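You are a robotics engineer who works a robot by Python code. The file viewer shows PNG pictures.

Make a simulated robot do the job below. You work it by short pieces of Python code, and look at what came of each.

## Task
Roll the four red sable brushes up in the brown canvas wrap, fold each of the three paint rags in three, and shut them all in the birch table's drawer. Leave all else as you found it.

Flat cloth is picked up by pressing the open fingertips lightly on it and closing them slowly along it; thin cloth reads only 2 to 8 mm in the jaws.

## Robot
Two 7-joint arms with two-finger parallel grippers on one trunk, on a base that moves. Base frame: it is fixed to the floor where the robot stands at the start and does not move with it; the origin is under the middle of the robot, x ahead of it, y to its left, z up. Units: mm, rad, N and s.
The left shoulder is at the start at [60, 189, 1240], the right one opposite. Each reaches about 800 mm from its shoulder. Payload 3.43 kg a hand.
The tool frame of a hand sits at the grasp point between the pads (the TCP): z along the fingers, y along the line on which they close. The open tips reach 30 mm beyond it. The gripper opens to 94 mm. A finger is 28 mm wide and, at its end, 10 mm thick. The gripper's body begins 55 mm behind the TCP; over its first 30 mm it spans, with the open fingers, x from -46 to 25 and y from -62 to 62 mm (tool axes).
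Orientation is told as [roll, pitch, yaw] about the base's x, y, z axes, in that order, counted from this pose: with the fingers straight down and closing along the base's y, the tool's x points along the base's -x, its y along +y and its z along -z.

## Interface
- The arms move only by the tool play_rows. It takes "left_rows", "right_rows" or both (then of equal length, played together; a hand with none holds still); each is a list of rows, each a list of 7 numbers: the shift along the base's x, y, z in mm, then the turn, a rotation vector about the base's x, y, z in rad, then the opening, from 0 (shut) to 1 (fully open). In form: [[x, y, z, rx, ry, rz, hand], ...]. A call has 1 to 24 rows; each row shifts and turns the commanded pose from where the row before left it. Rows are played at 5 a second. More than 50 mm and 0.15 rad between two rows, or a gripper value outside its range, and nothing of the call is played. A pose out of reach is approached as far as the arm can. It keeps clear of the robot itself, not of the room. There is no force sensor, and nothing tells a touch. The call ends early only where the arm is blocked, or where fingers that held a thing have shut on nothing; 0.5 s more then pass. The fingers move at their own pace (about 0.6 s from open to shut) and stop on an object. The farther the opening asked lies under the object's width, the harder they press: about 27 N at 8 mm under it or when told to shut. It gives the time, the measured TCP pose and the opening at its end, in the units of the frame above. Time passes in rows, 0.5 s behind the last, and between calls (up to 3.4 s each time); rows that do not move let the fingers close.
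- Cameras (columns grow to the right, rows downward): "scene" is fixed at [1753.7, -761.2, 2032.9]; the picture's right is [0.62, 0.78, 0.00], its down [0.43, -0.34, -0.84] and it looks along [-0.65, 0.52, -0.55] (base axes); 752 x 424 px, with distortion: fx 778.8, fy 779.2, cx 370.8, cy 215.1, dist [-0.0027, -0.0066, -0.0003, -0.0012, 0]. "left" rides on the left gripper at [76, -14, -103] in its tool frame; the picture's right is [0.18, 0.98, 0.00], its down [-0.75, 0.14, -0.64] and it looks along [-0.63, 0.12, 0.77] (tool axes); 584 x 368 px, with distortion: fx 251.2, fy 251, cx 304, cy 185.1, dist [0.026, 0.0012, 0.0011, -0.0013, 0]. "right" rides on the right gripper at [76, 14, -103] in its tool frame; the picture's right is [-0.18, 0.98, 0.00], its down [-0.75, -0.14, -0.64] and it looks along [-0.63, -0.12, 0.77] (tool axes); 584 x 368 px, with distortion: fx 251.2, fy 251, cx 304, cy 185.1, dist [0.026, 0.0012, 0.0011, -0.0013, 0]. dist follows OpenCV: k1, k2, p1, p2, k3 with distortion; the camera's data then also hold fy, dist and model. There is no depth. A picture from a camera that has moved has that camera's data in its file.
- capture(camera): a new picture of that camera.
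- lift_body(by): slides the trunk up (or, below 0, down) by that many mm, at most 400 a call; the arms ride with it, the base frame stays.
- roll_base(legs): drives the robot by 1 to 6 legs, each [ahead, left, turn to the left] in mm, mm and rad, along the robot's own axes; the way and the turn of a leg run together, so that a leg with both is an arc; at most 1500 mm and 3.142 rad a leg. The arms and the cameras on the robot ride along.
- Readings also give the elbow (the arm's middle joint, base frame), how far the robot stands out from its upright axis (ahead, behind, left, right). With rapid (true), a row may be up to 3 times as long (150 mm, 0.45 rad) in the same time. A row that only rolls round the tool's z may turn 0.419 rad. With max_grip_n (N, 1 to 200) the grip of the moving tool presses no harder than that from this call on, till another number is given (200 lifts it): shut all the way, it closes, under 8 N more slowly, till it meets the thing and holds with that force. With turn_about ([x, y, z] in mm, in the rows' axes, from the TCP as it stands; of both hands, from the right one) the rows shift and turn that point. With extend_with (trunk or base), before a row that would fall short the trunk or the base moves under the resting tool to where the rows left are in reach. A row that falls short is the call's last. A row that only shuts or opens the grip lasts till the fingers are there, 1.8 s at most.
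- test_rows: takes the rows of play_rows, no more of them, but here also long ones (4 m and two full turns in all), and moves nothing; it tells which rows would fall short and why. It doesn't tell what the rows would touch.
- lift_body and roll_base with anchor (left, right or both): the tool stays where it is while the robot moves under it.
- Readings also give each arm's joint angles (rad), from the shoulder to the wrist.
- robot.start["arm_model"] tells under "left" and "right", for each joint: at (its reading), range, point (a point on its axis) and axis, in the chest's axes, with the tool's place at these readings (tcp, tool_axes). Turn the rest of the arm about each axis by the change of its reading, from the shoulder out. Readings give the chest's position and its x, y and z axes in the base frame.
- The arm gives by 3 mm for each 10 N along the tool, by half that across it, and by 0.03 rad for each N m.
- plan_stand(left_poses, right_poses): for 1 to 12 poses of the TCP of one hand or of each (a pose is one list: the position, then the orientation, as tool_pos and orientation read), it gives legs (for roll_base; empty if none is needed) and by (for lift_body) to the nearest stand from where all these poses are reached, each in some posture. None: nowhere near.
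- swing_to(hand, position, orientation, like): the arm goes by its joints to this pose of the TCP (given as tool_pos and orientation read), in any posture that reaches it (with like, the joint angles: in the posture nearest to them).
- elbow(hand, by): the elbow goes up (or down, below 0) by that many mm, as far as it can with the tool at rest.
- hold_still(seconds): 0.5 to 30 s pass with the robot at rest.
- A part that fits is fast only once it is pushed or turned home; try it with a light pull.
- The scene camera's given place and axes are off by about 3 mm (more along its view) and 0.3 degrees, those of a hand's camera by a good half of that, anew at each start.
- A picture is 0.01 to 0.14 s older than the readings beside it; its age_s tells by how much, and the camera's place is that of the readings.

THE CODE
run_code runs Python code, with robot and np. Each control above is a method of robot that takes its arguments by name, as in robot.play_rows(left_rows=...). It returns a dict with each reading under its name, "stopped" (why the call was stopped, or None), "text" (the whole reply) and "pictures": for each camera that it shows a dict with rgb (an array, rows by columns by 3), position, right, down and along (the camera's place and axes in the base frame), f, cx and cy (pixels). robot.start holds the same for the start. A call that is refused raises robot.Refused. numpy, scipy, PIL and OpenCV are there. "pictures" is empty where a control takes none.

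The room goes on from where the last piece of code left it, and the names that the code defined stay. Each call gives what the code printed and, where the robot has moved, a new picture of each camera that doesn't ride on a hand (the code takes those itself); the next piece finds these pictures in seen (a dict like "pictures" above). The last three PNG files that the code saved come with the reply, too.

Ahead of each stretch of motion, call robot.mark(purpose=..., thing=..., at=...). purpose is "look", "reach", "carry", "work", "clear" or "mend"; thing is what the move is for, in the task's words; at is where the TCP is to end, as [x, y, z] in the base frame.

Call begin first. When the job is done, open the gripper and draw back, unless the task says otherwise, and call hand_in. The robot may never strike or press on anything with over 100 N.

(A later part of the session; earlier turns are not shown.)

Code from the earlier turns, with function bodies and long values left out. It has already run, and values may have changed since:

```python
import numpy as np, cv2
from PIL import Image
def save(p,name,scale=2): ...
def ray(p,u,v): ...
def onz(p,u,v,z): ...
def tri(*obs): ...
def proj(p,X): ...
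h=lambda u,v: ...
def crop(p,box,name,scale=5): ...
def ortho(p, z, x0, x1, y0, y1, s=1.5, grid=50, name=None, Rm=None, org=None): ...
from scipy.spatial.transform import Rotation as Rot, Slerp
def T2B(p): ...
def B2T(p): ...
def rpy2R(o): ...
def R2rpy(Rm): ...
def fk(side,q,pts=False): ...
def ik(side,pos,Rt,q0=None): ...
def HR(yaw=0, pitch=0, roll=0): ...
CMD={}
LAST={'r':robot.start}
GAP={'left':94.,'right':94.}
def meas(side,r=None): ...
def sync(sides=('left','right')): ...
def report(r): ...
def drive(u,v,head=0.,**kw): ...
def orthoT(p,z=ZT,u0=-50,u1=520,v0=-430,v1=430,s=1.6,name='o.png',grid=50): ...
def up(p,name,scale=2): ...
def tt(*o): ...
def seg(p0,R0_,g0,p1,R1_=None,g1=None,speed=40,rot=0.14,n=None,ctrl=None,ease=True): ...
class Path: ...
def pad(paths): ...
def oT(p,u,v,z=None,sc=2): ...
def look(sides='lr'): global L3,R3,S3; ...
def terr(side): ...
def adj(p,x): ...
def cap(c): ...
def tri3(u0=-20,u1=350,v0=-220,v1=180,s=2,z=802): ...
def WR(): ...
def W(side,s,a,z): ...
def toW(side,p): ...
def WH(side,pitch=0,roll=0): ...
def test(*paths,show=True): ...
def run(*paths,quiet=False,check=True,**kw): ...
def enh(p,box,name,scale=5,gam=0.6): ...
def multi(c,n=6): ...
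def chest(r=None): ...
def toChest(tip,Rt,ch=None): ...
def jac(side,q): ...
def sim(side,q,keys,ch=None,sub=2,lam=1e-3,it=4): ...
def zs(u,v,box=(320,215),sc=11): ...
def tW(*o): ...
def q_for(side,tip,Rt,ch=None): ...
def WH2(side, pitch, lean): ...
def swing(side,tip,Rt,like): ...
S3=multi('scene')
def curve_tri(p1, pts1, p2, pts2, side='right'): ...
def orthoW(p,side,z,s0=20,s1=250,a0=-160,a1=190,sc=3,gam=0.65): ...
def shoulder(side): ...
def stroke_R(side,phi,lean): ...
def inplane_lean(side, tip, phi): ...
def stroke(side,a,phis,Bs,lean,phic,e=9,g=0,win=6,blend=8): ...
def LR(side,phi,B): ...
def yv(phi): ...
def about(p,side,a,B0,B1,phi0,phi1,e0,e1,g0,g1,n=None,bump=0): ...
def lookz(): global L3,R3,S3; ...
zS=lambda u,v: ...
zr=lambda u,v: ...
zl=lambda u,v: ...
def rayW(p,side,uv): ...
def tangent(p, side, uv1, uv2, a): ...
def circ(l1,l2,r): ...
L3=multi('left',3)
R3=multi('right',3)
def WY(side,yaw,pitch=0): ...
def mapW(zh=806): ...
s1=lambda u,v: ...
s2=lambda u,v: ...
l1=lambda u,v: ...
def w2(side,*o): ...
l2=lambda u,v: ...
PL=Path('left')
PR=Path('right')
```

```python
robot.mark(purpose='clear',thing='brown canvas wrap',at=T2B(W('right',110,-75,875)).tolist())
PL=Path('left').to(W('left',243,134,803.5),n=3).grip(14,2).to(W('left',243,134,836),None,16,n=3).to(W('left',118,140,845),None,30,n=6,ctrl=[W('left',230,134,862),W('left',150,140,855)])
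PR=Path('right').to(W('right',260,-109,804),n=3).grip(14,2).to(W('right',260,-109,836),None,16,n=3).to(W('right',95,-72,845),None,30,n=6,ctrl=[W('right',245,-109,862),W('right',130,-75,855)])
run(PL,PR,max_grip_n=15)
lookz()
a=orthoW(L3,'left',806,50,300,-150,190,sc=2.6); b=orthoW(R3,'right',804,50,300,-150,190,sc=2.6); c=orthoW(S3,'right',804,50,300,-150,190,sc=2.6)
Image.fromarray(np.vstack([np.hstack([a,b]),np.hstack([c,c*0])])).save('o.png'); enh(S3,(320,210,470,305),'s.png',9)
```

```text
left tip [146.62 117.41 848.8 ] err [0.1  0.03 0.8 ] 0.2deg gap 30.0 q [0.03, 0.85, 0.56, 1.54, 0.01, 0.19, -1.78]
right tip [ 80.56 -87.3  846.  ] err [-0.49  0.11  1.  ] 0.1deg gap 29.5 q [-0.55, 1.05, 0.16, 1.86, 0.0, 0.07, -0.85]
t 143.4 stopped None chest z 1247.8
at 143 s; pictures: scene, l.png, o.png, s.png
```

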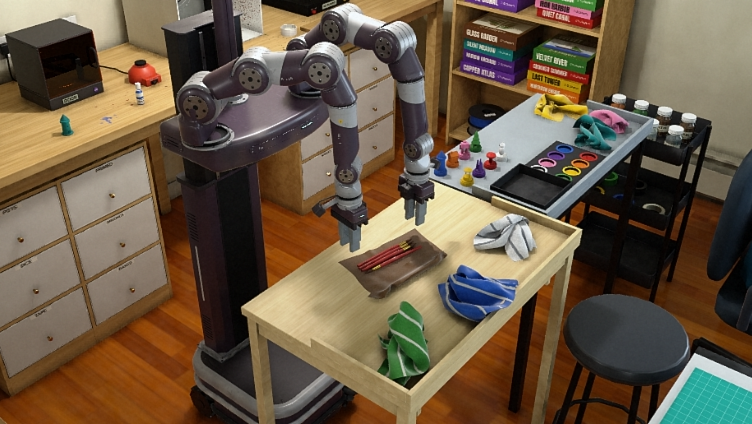

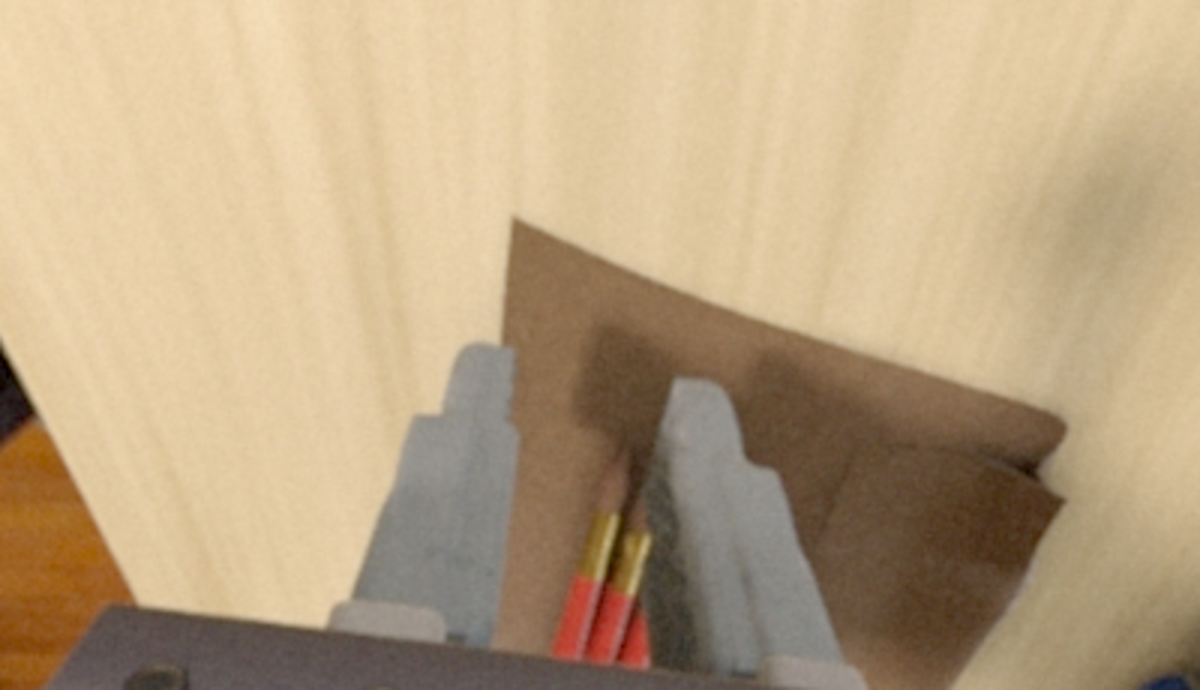

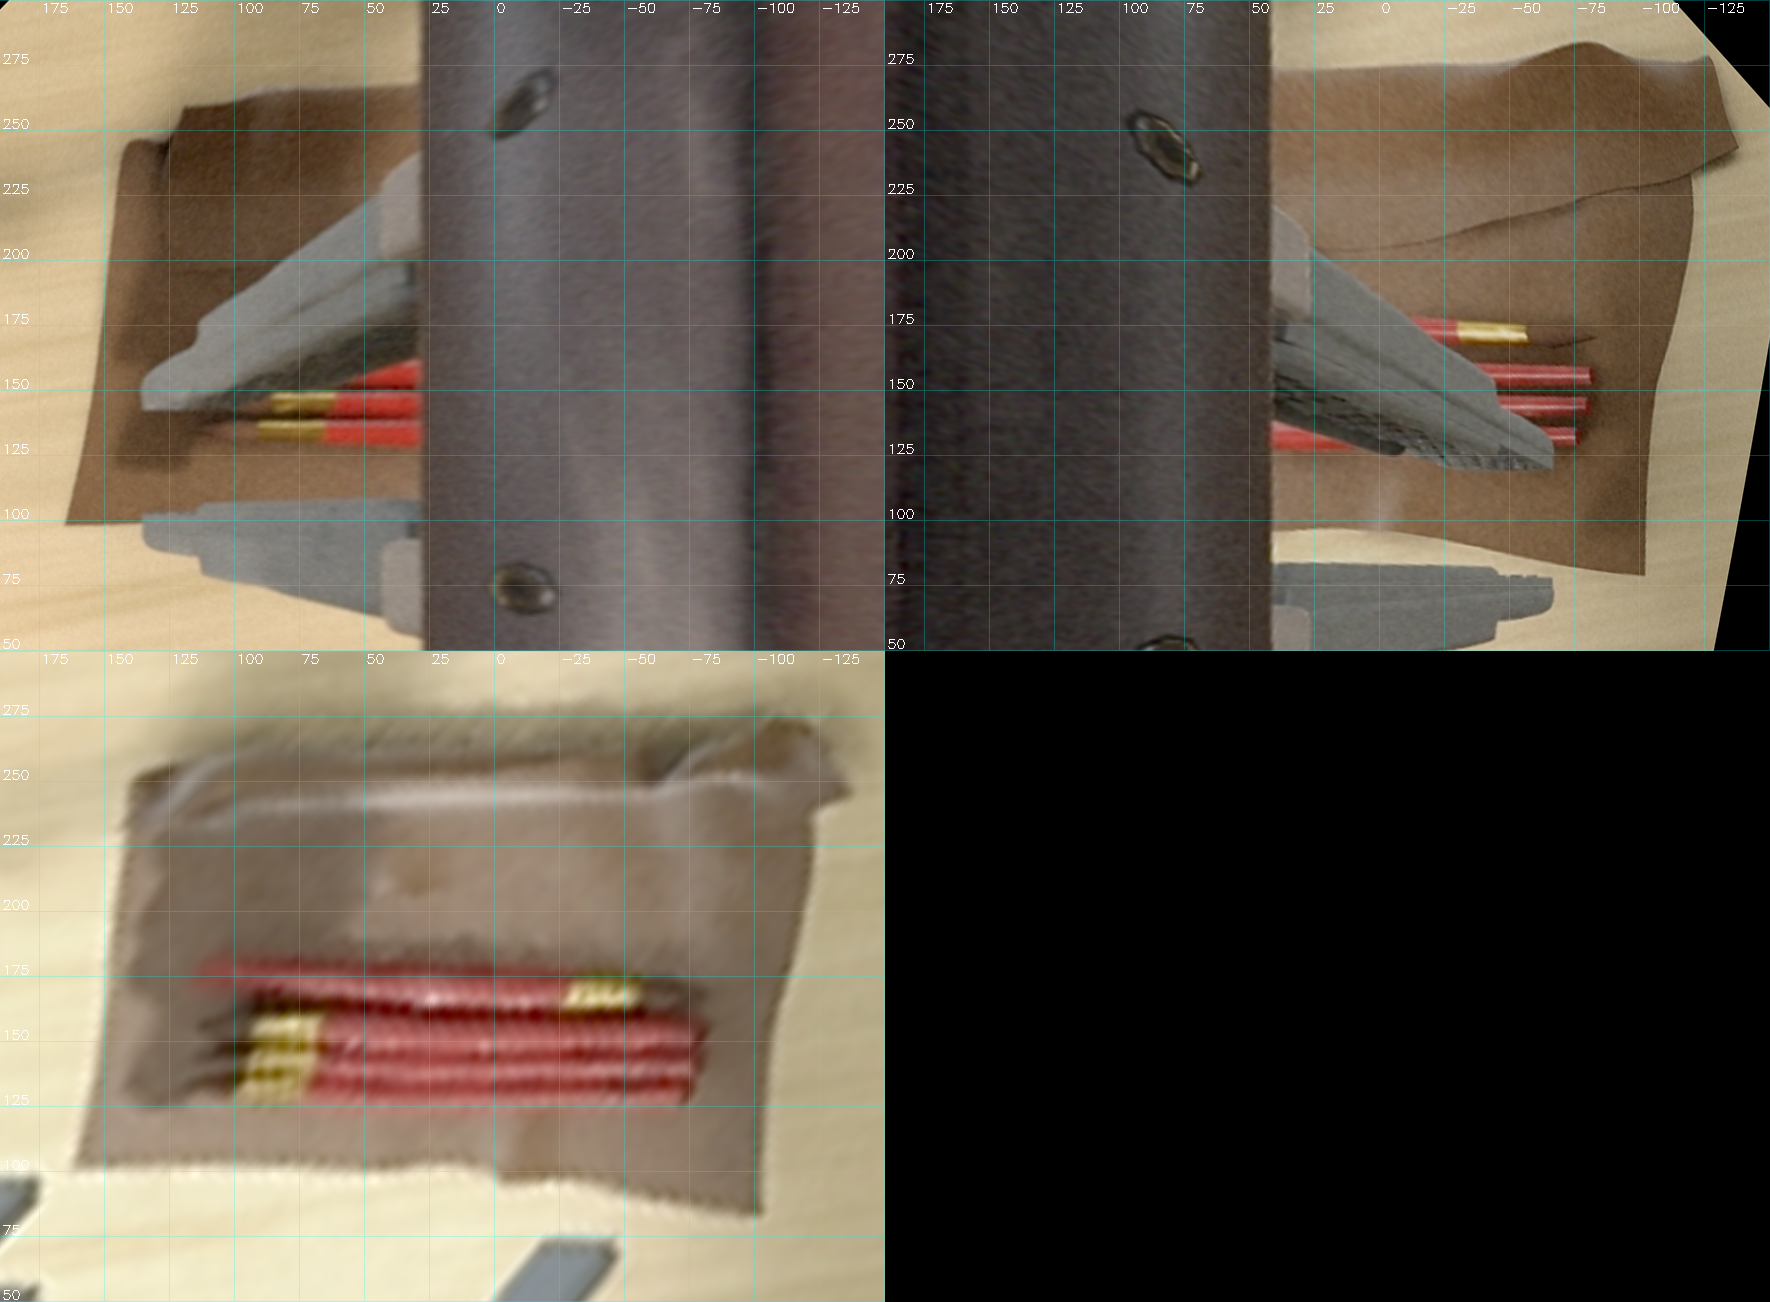

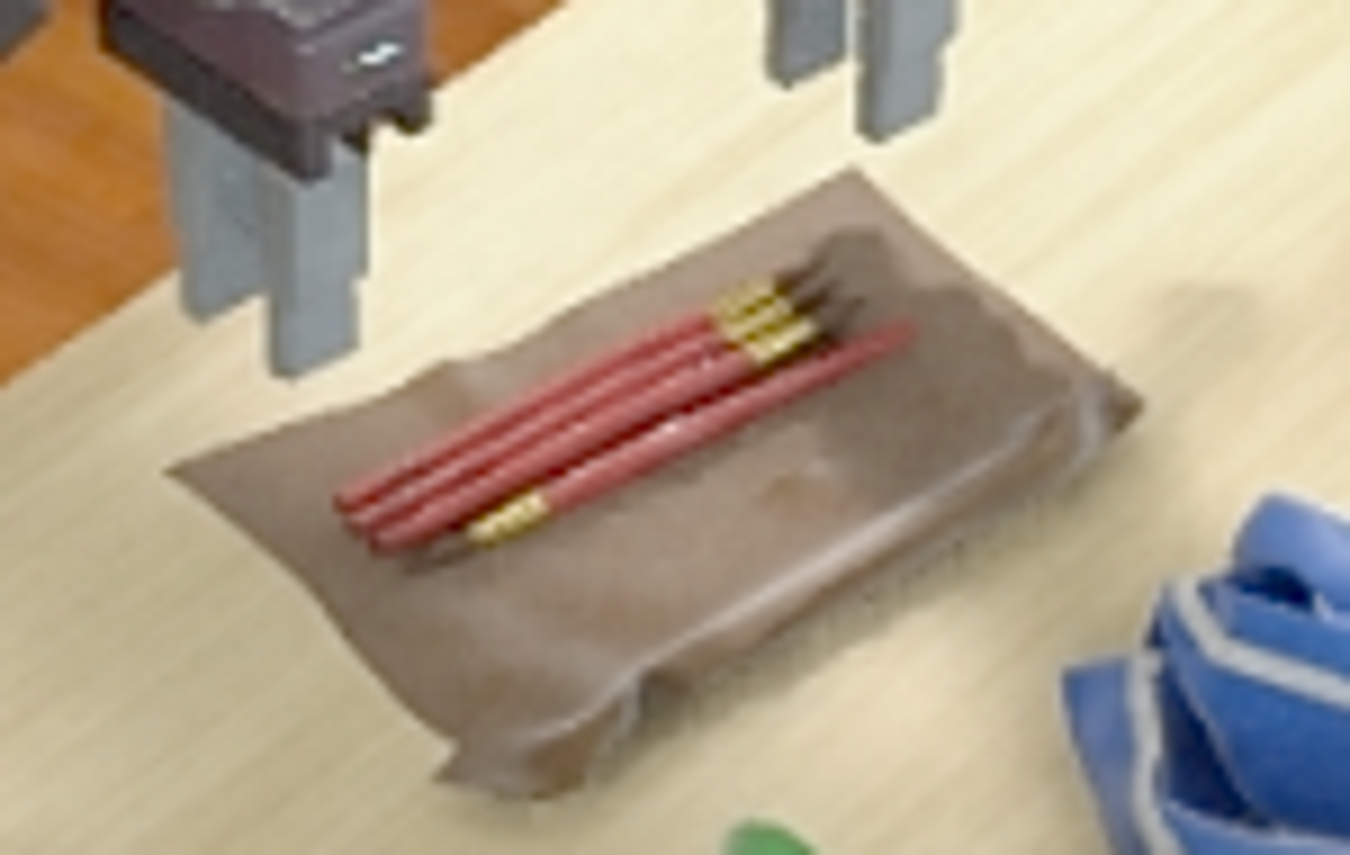

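```python
robot.mark(purpose='reach',thing='brown canvas wrap (near corners)',at=T2B(W('right',102,-88,830)).tolist())
PL=Path('left').to(W('left',119,145,810),WH('left',-0.2),30,n=4).to(W('left',119,145,798.3),n=3).wait(1)
PR=Path('right').to(W('right',102,-88,810),WH('right'),30,n=4).to(W('right',102,-88,798.8),n=3).wait(1)
run(PL,PR,max_grip_n=18)
for s in ('left','right'): print(s,toW(s,meas(s)[0]))
lookz()
```

```text
left tip [147.84 120.98 803.8 ] err [-0.54 -1.16  2.5 ] 0.3deg gap 30.0 q [0.04, 1.0, 0.56, 1.42, 0.02, 0.15, -1.8]
right tip [  85.66 -104.44  810.11] err [ 0.49 -0.07 11.31] 1.4deg gap 29.0 q [-0.49, 1.15, 0.19, 1.79, 0.01, -0.01, -0.91]
t 145.2 stopped None chest z 1248.3
left [118.67 143.77 800.8 ]
right [102.49 -87.98 810.11]
at 145 s; pictures: scene, s.png, r.png, l.png
```

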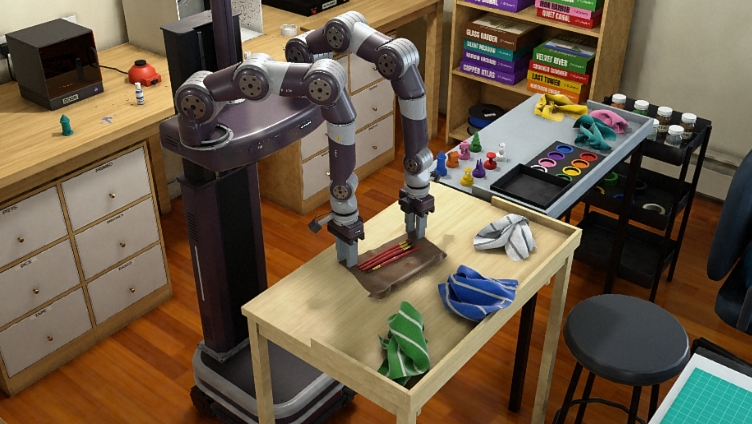

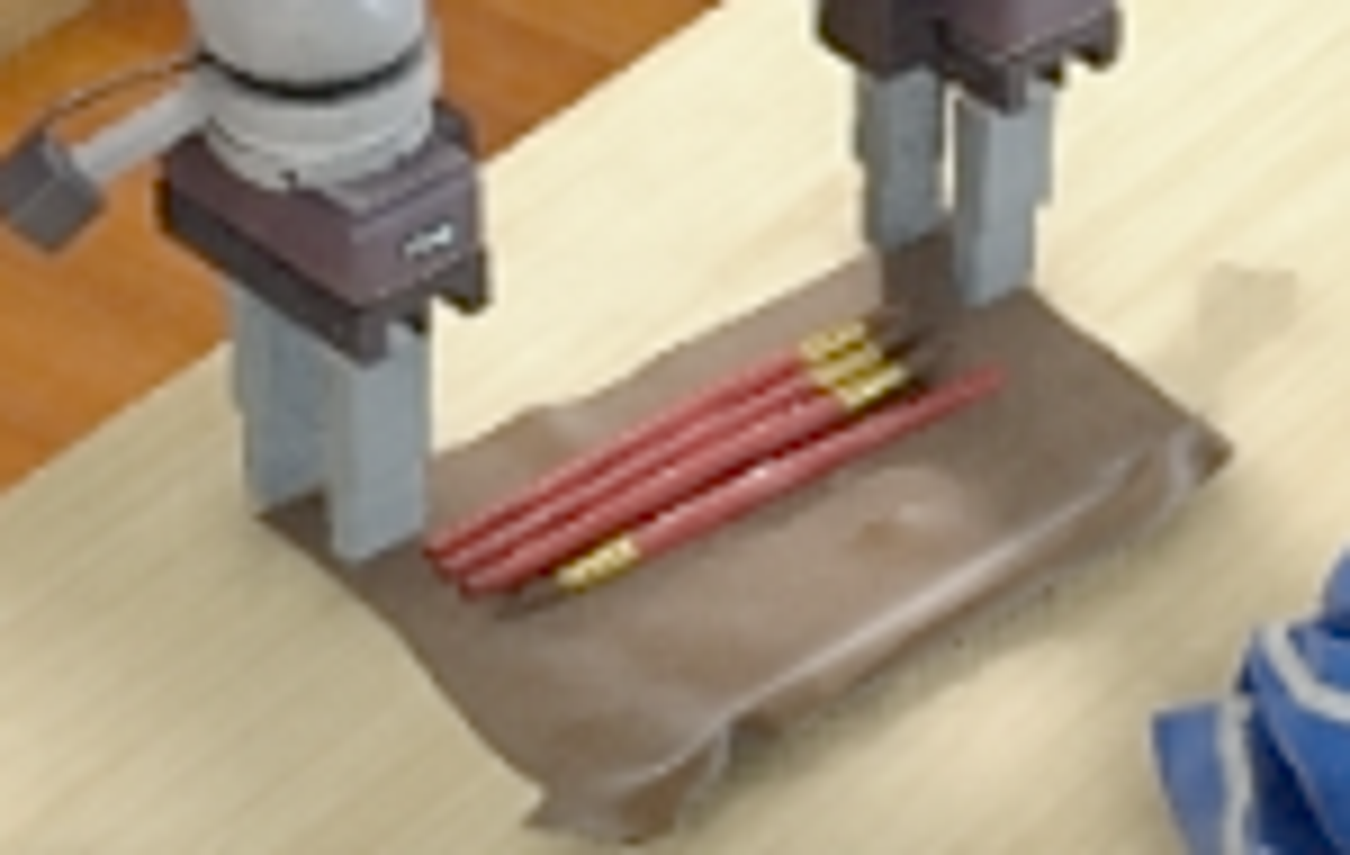

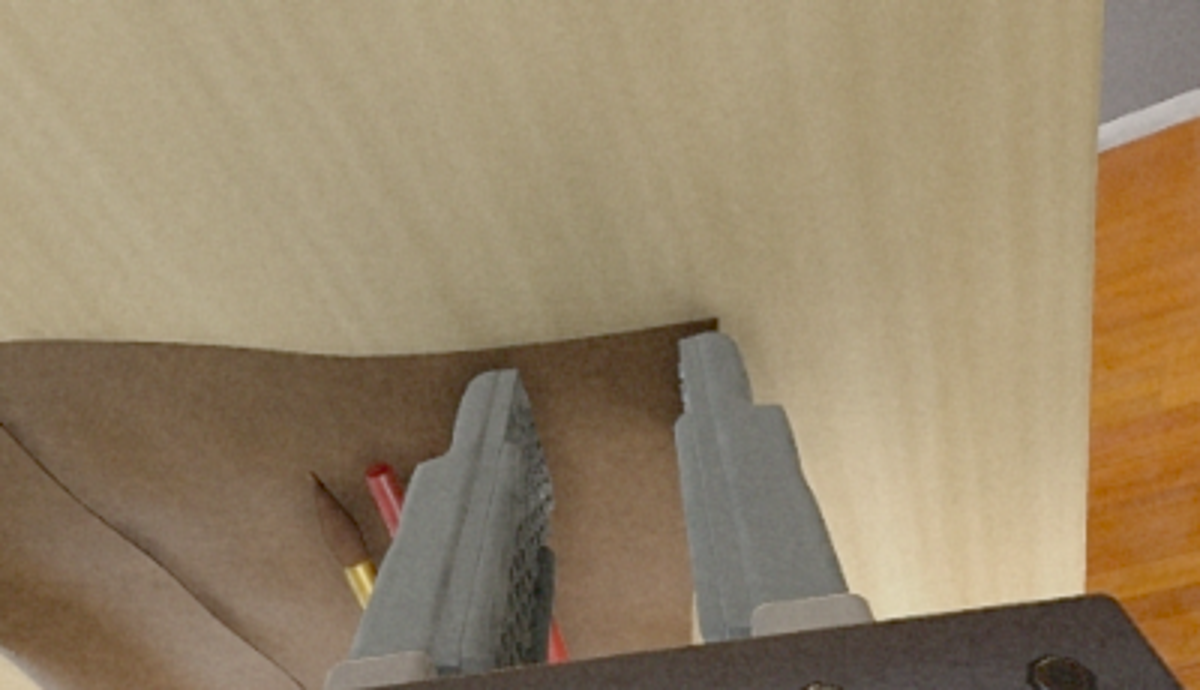

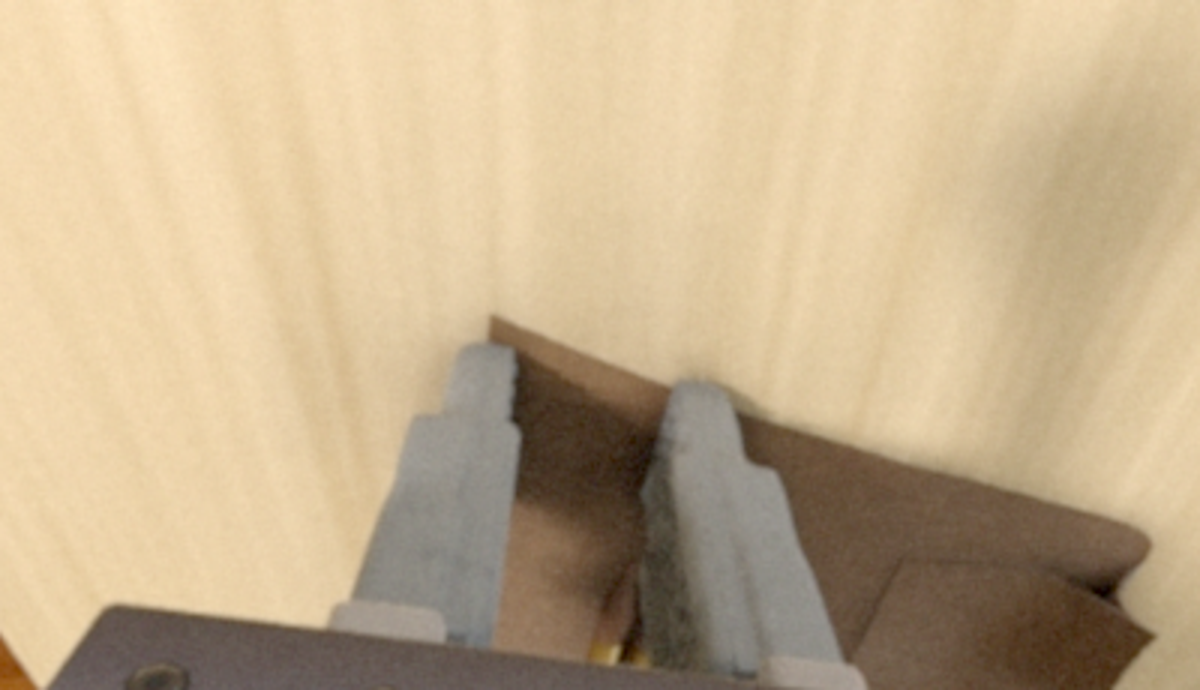

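```python
print(LAST['r']['text'][:1500])
Sm=multi('scene',8); enh(Sm,(335,245,375,280),'s.png',24)
p,Rt=meas('right'); print(np.degrees(Rot.from_matrix(WR().T@Rt@CMD['right'][1].T@WR()).as_rotvec()))
print(robot.test_rows(right_rows=[[0,0,-1,0,0,0,0.32]])['text'][:400])
R4=cap('right'); print(B2T(R4['position']),B2T(R3['position']))
```

```text
time: 145.2
left_tool_pos: [424.2, 455.9, 833.8]
left_orientation: [0.009, -0.002, -1.529]
left_finger_gap: 30.0
left_joint angles: [0.038, 1.0, 0.565, 1.419, 0.021, 0.152, -1.805]
left_elbow: [349.0, 436.9, 1300.0]
right_tool_pos: [411.5, 221.9, 840.1]
right_orientation: [-0.019, -0.014, 1.611]
right_finger_gap: 29.0
right_joint angles: [-0.494, 1.152, 0.192, 1.787, 0.005, -0.012, -0.908]
right_elbow: [380.0, 195.1, 1315.1]
left joints allow a turn about the tool's z of: [1.222, -4.712]
right joints allow a turn about the tool's z of: [6.283, -4.887]
trunk travel left (down, up): [-812.0, 178.0]
robot x, y, heading: [49.9, 168.1, 0.216]
stands out: [480.0, 250.0, 310.0, 280.0]
chest position: [46.6, 166.2, 1248.3]
chest axes: [[0.9769, 0.2136, 0.0011], [-0.2136, 0.9769, -0.0002], [-0.0011, 0.0, 1.0]]
[ 0.8  -1.09 -0.08]
every row is in reach
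[  55.89 -176.22  942.  ] [  55.89 -176.22  942.  ]
at 145 s; pictures: scene, s.png
```

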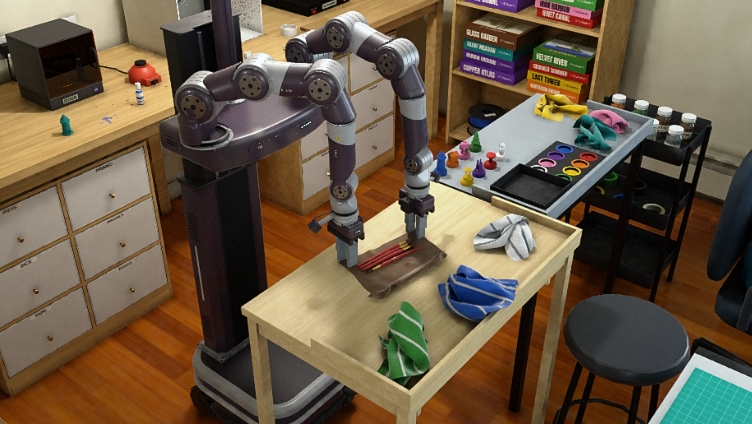

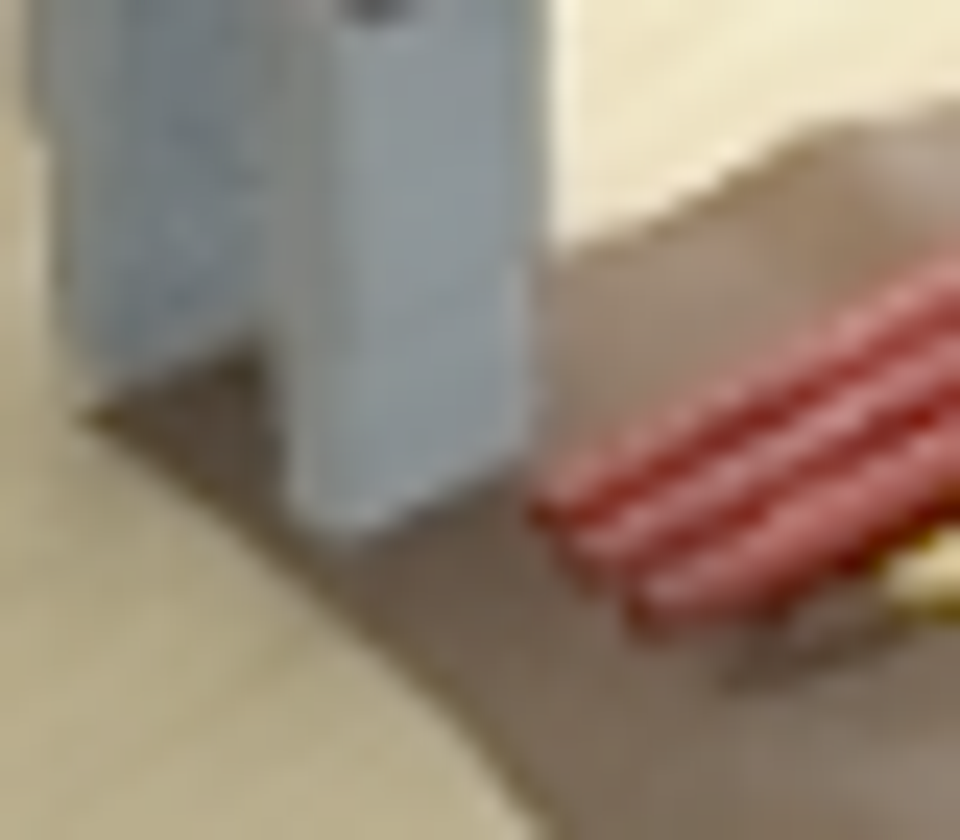

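```python
robot.mark(purpose='mend',thing='brown canvas wrap (near right corner)',at=T2B(W('right',99,-92,829)).tolist())
PR=Path('right').to(W('right',102,-88,813),n=2).to(W('right',98.5,-92,812),None,26,n=2).to(W('right',98.5,-92,803),n=2)
run(PR,max_grip_n=18)
print(toW('right',meas('right')[0]))
lookz()
```

```text
left tip [149.6  121.38 803.7 ] err [ 1.23 -0.76  2.4 ] 0.3deg gap 30.0 q [0.04, 0.99, 0.57, 1.42, 0.02, 0.15, -1.81]
right tip [  80.24 -107.54  804.  ] err [-0.78  0.17  1.  ] 0.1deg gap 26.4 q [-0.49, 1.16, 0.21, 1.78, 0.03, -0.01, -0.93]
t 146.8 stopped None chest z 1247.7
[ 97.7  -91.97 804.  ]
at 147 s; pictures: scene, s.png, r.png, l.png
```

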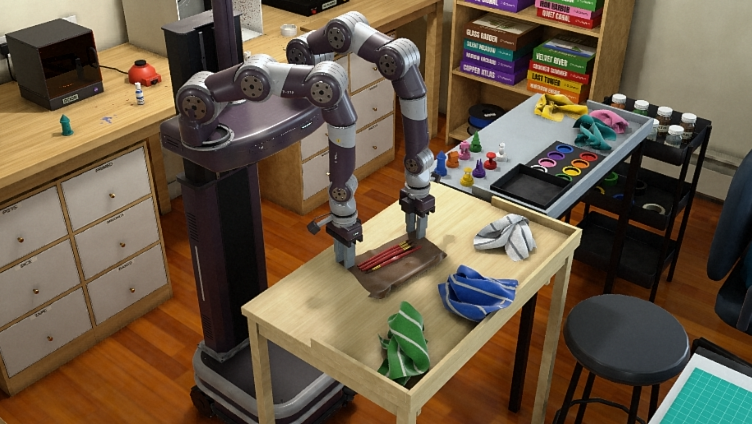

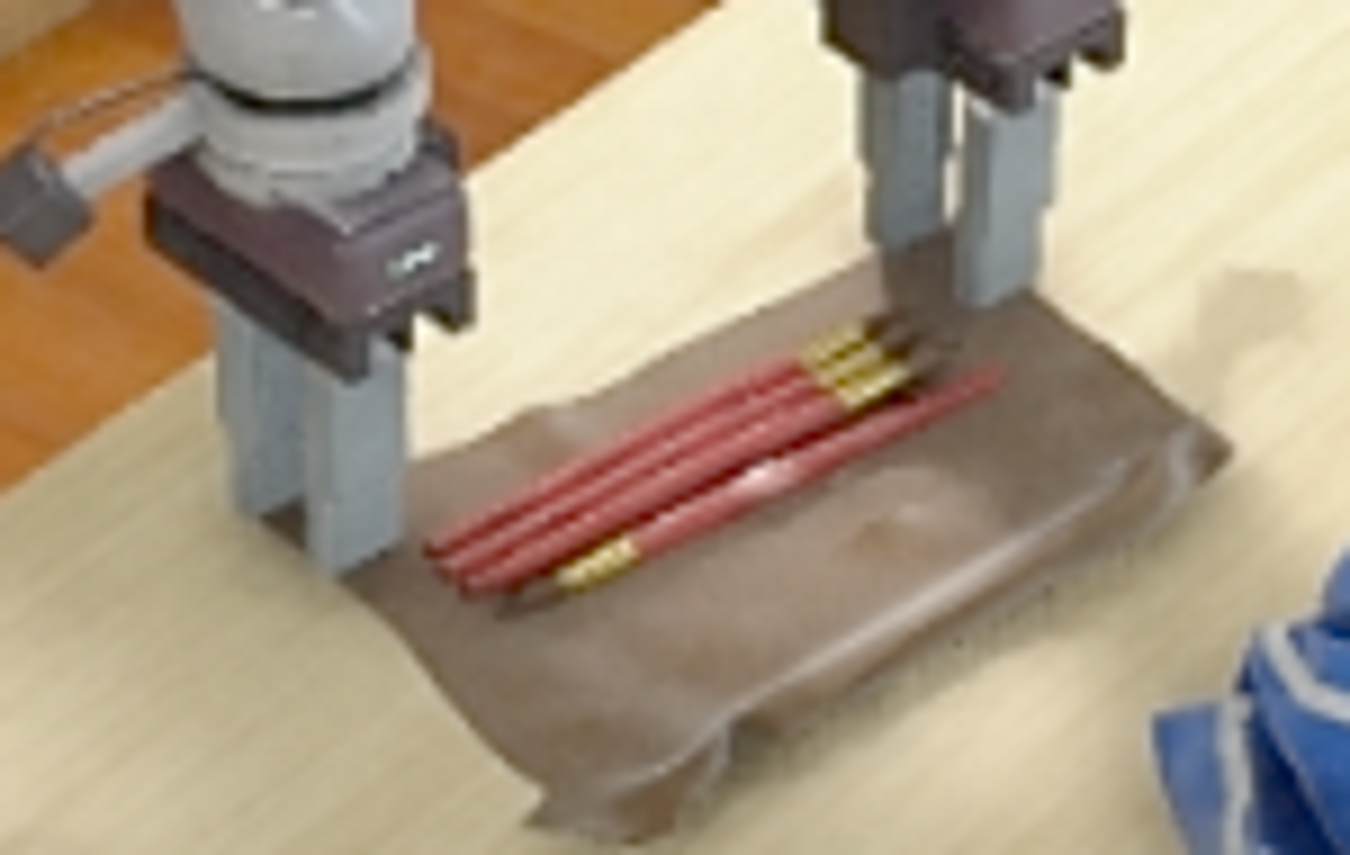

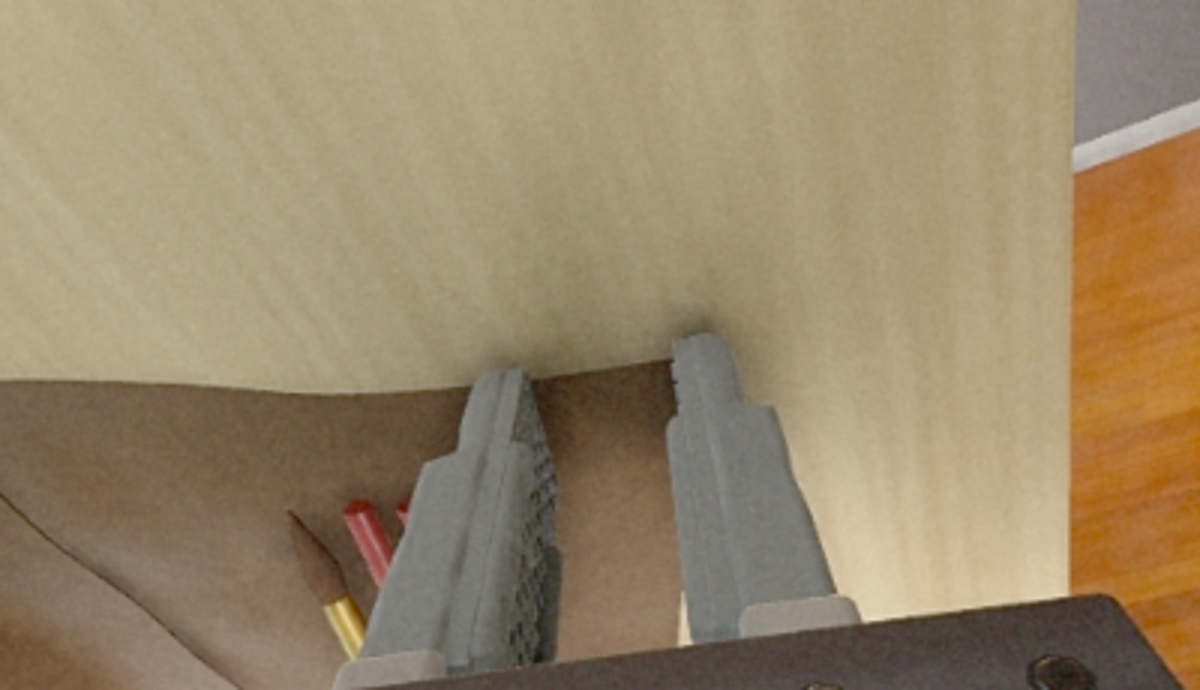

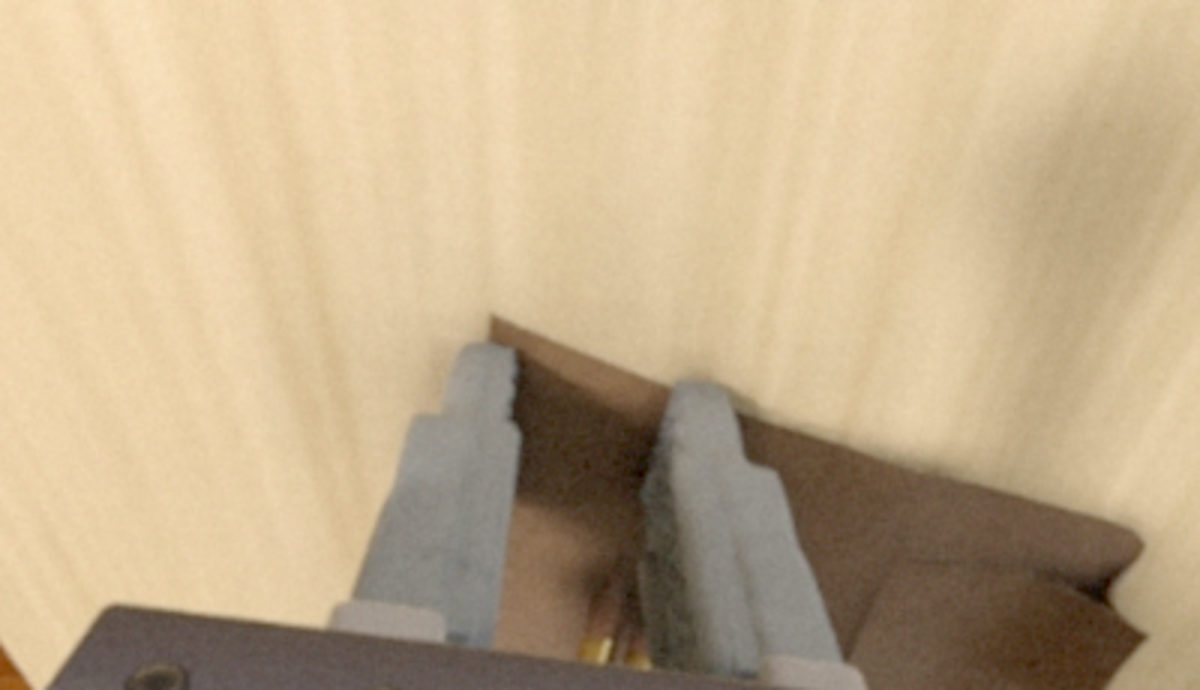

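```python
robot.mark(purpose='reach',thing='brown canvas wrap (near corners)',at=T2B(W('right',99,-90,829)).tolist())
PR=Path('right').to(W('right',99,-90,802.5),n=1).to(W('right',99,-90,798.8),n=2).wait(1).grip(0,8).wait(1)
PL=Path('left').wait(4).grip(0,8).wait(1)
run(PL,PR,max_grip_n=18)
lookz()
```

```text
STOPPED stopped in row 11 (right hand): the held thing left the tool; the commanded pose is now the measured one
left tip [150.1  121.44 803.9 ] err [ 1.73 -0.69  2.6 ] 0.3deg gap 4.3 q [0.04, 0.99, 0.56, 1.42, 0.03, 0.15, -1.81]
right tip [  81.85 -105.33  802.8 ] err [-0.01  0.49  4.  ] 0.1deg gap 4.1 q [-0.5, 1.16, 0.21, 1.77, 0.02, -0.0, -0.92]
t 150.6 stopped stopped in row 11 (right hand): the held thing left the tool; the commanded pose is now the measured one chest z 1247.5
time: 150.6
left_tool_pos: [426.4, 456.9, 833.9]
left_orientation: [0.006, -0.004, -1.527]
left_finger_gap: 4.3
left_joint angles: [0.038, 0.993, 0.565, 1.422, 0.028, 0.154, -1.808]
left_elbow: [349.0, 437.1, 1301.9]
right_tool_pos: [408.5, 220.6, 832.8]
right_orientation: [-0.001, -0.002, 1.611]
right_finger_gap: 4.1
right_joint angles: [-0.497, 1.159, 0.211, 1.77, 0.017, -0.003, -0.915]
right_elbow: [379.9, 195.9, 1309.2]
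left joints allow a turn about the tool's z of: [1.222, -4.712]
right joints allow a turn about the tool's z of: [6.283, -4.887]
trunk travel left (down, up): [-820.0, 170.
Traceback (most recent call last):
  File "code78", line 4, in <module>
    run(PL,PR,max_grip_n=18)
    ~~~^^^^^^^^^^^^^^^^^^^^^
  File "code32", line 24, in run
    print('STOPPED',r['stopped']); report(r); print(r['text'][:600]); sync([p.side for p in paths]); raise RuntimeError('stopped')
                                                                                                     ^^^^^^^^^^^^^^^^^^^^^^^^^^^^^
RuntimeError: stopped
at 151 s; pictures: scene
```

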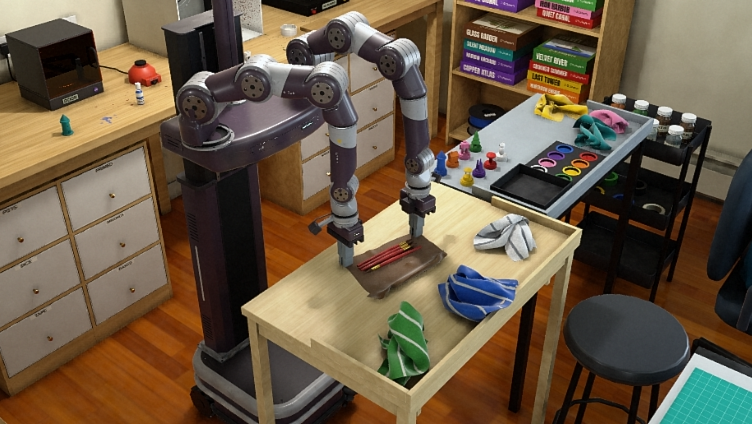

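```python
lookz(); print(GAP, CMD['left'][0], CMD['right'][0])
```

```text
{'left': np.float64(0.0), 'right': 0.0} [150.1  121.44 803.9 ] [  81.85 -105.33  802.8 ]
at 151 s; pictures: s.png, r.png, l.png
```

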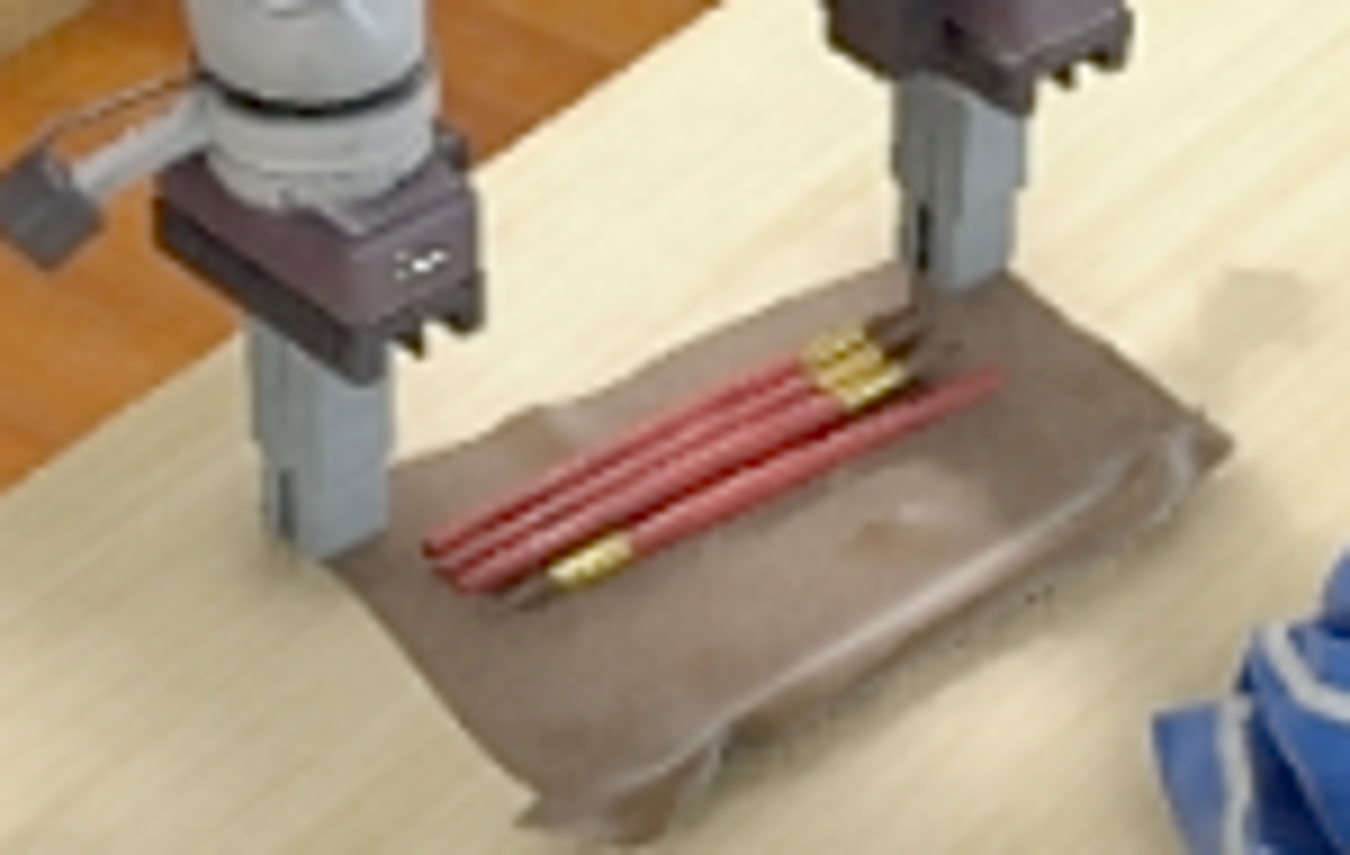

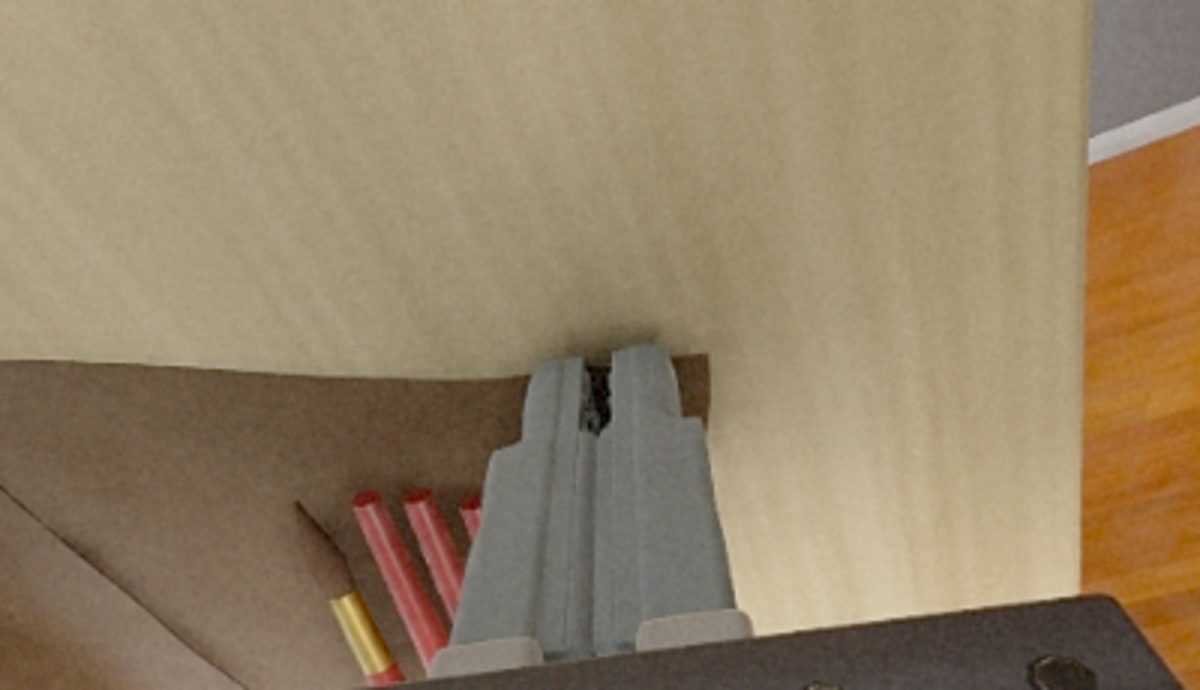

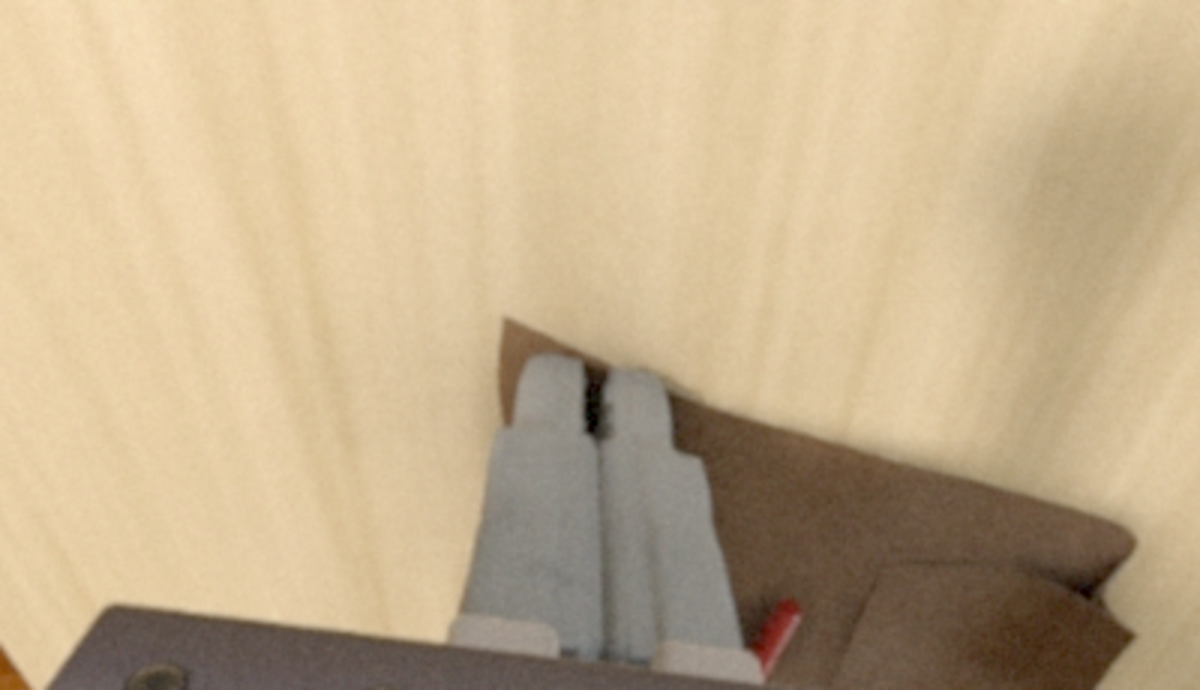

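```python
robot.mark(purpose='mend',thing='brown canvas wrap (near corners, wider pinch)',at=T2B(W('right',117,-97,838)).tolist())
GAP['left']=GAP['right']=4.
PL=Path('left').to(W('left',120,145,808),WH('left',-0.2),4,n=1).to(W('left',139,143,809),None,60,n=3)
PR=Path('right').to(W('right',99,-92,809),WH('right'),4,n=1).to(W('right',117,-98,810),None,60,n=3)
run(PL,PR,max_grip_n=18)
lookz()
a=orthoW(L3,'left',804.5,60,260,60,190,sc=4); b=orthoW(R3,'right',802.5,60,260,-150,-20,sc=4)
Image.fromarray(np.hstack([a,b])).save('o.png'); enh(S3,(320,210,470,305),'s.png',9)
```

```text
left tip [167.66 116.89 811.9 ] err [-0.06  0.2  -0.1 ] 0.2deg gap 59.5 q [0.02, 1.0, 0.53, 1.39, 0.0, 0.21, -1.77]
right tip [  98.06 -116.94  808.7 ] err [-0.15 -0.11 -1.3 ] 0.1deg gap 60.0 q [-0.45, 1.15, 0.2, 1.75, 0.01, 0.04, -0.96]
t 151.8 stopped None chest z 1247.8
at 152 s; pictures: scene, l.png, o.png, s.png
```

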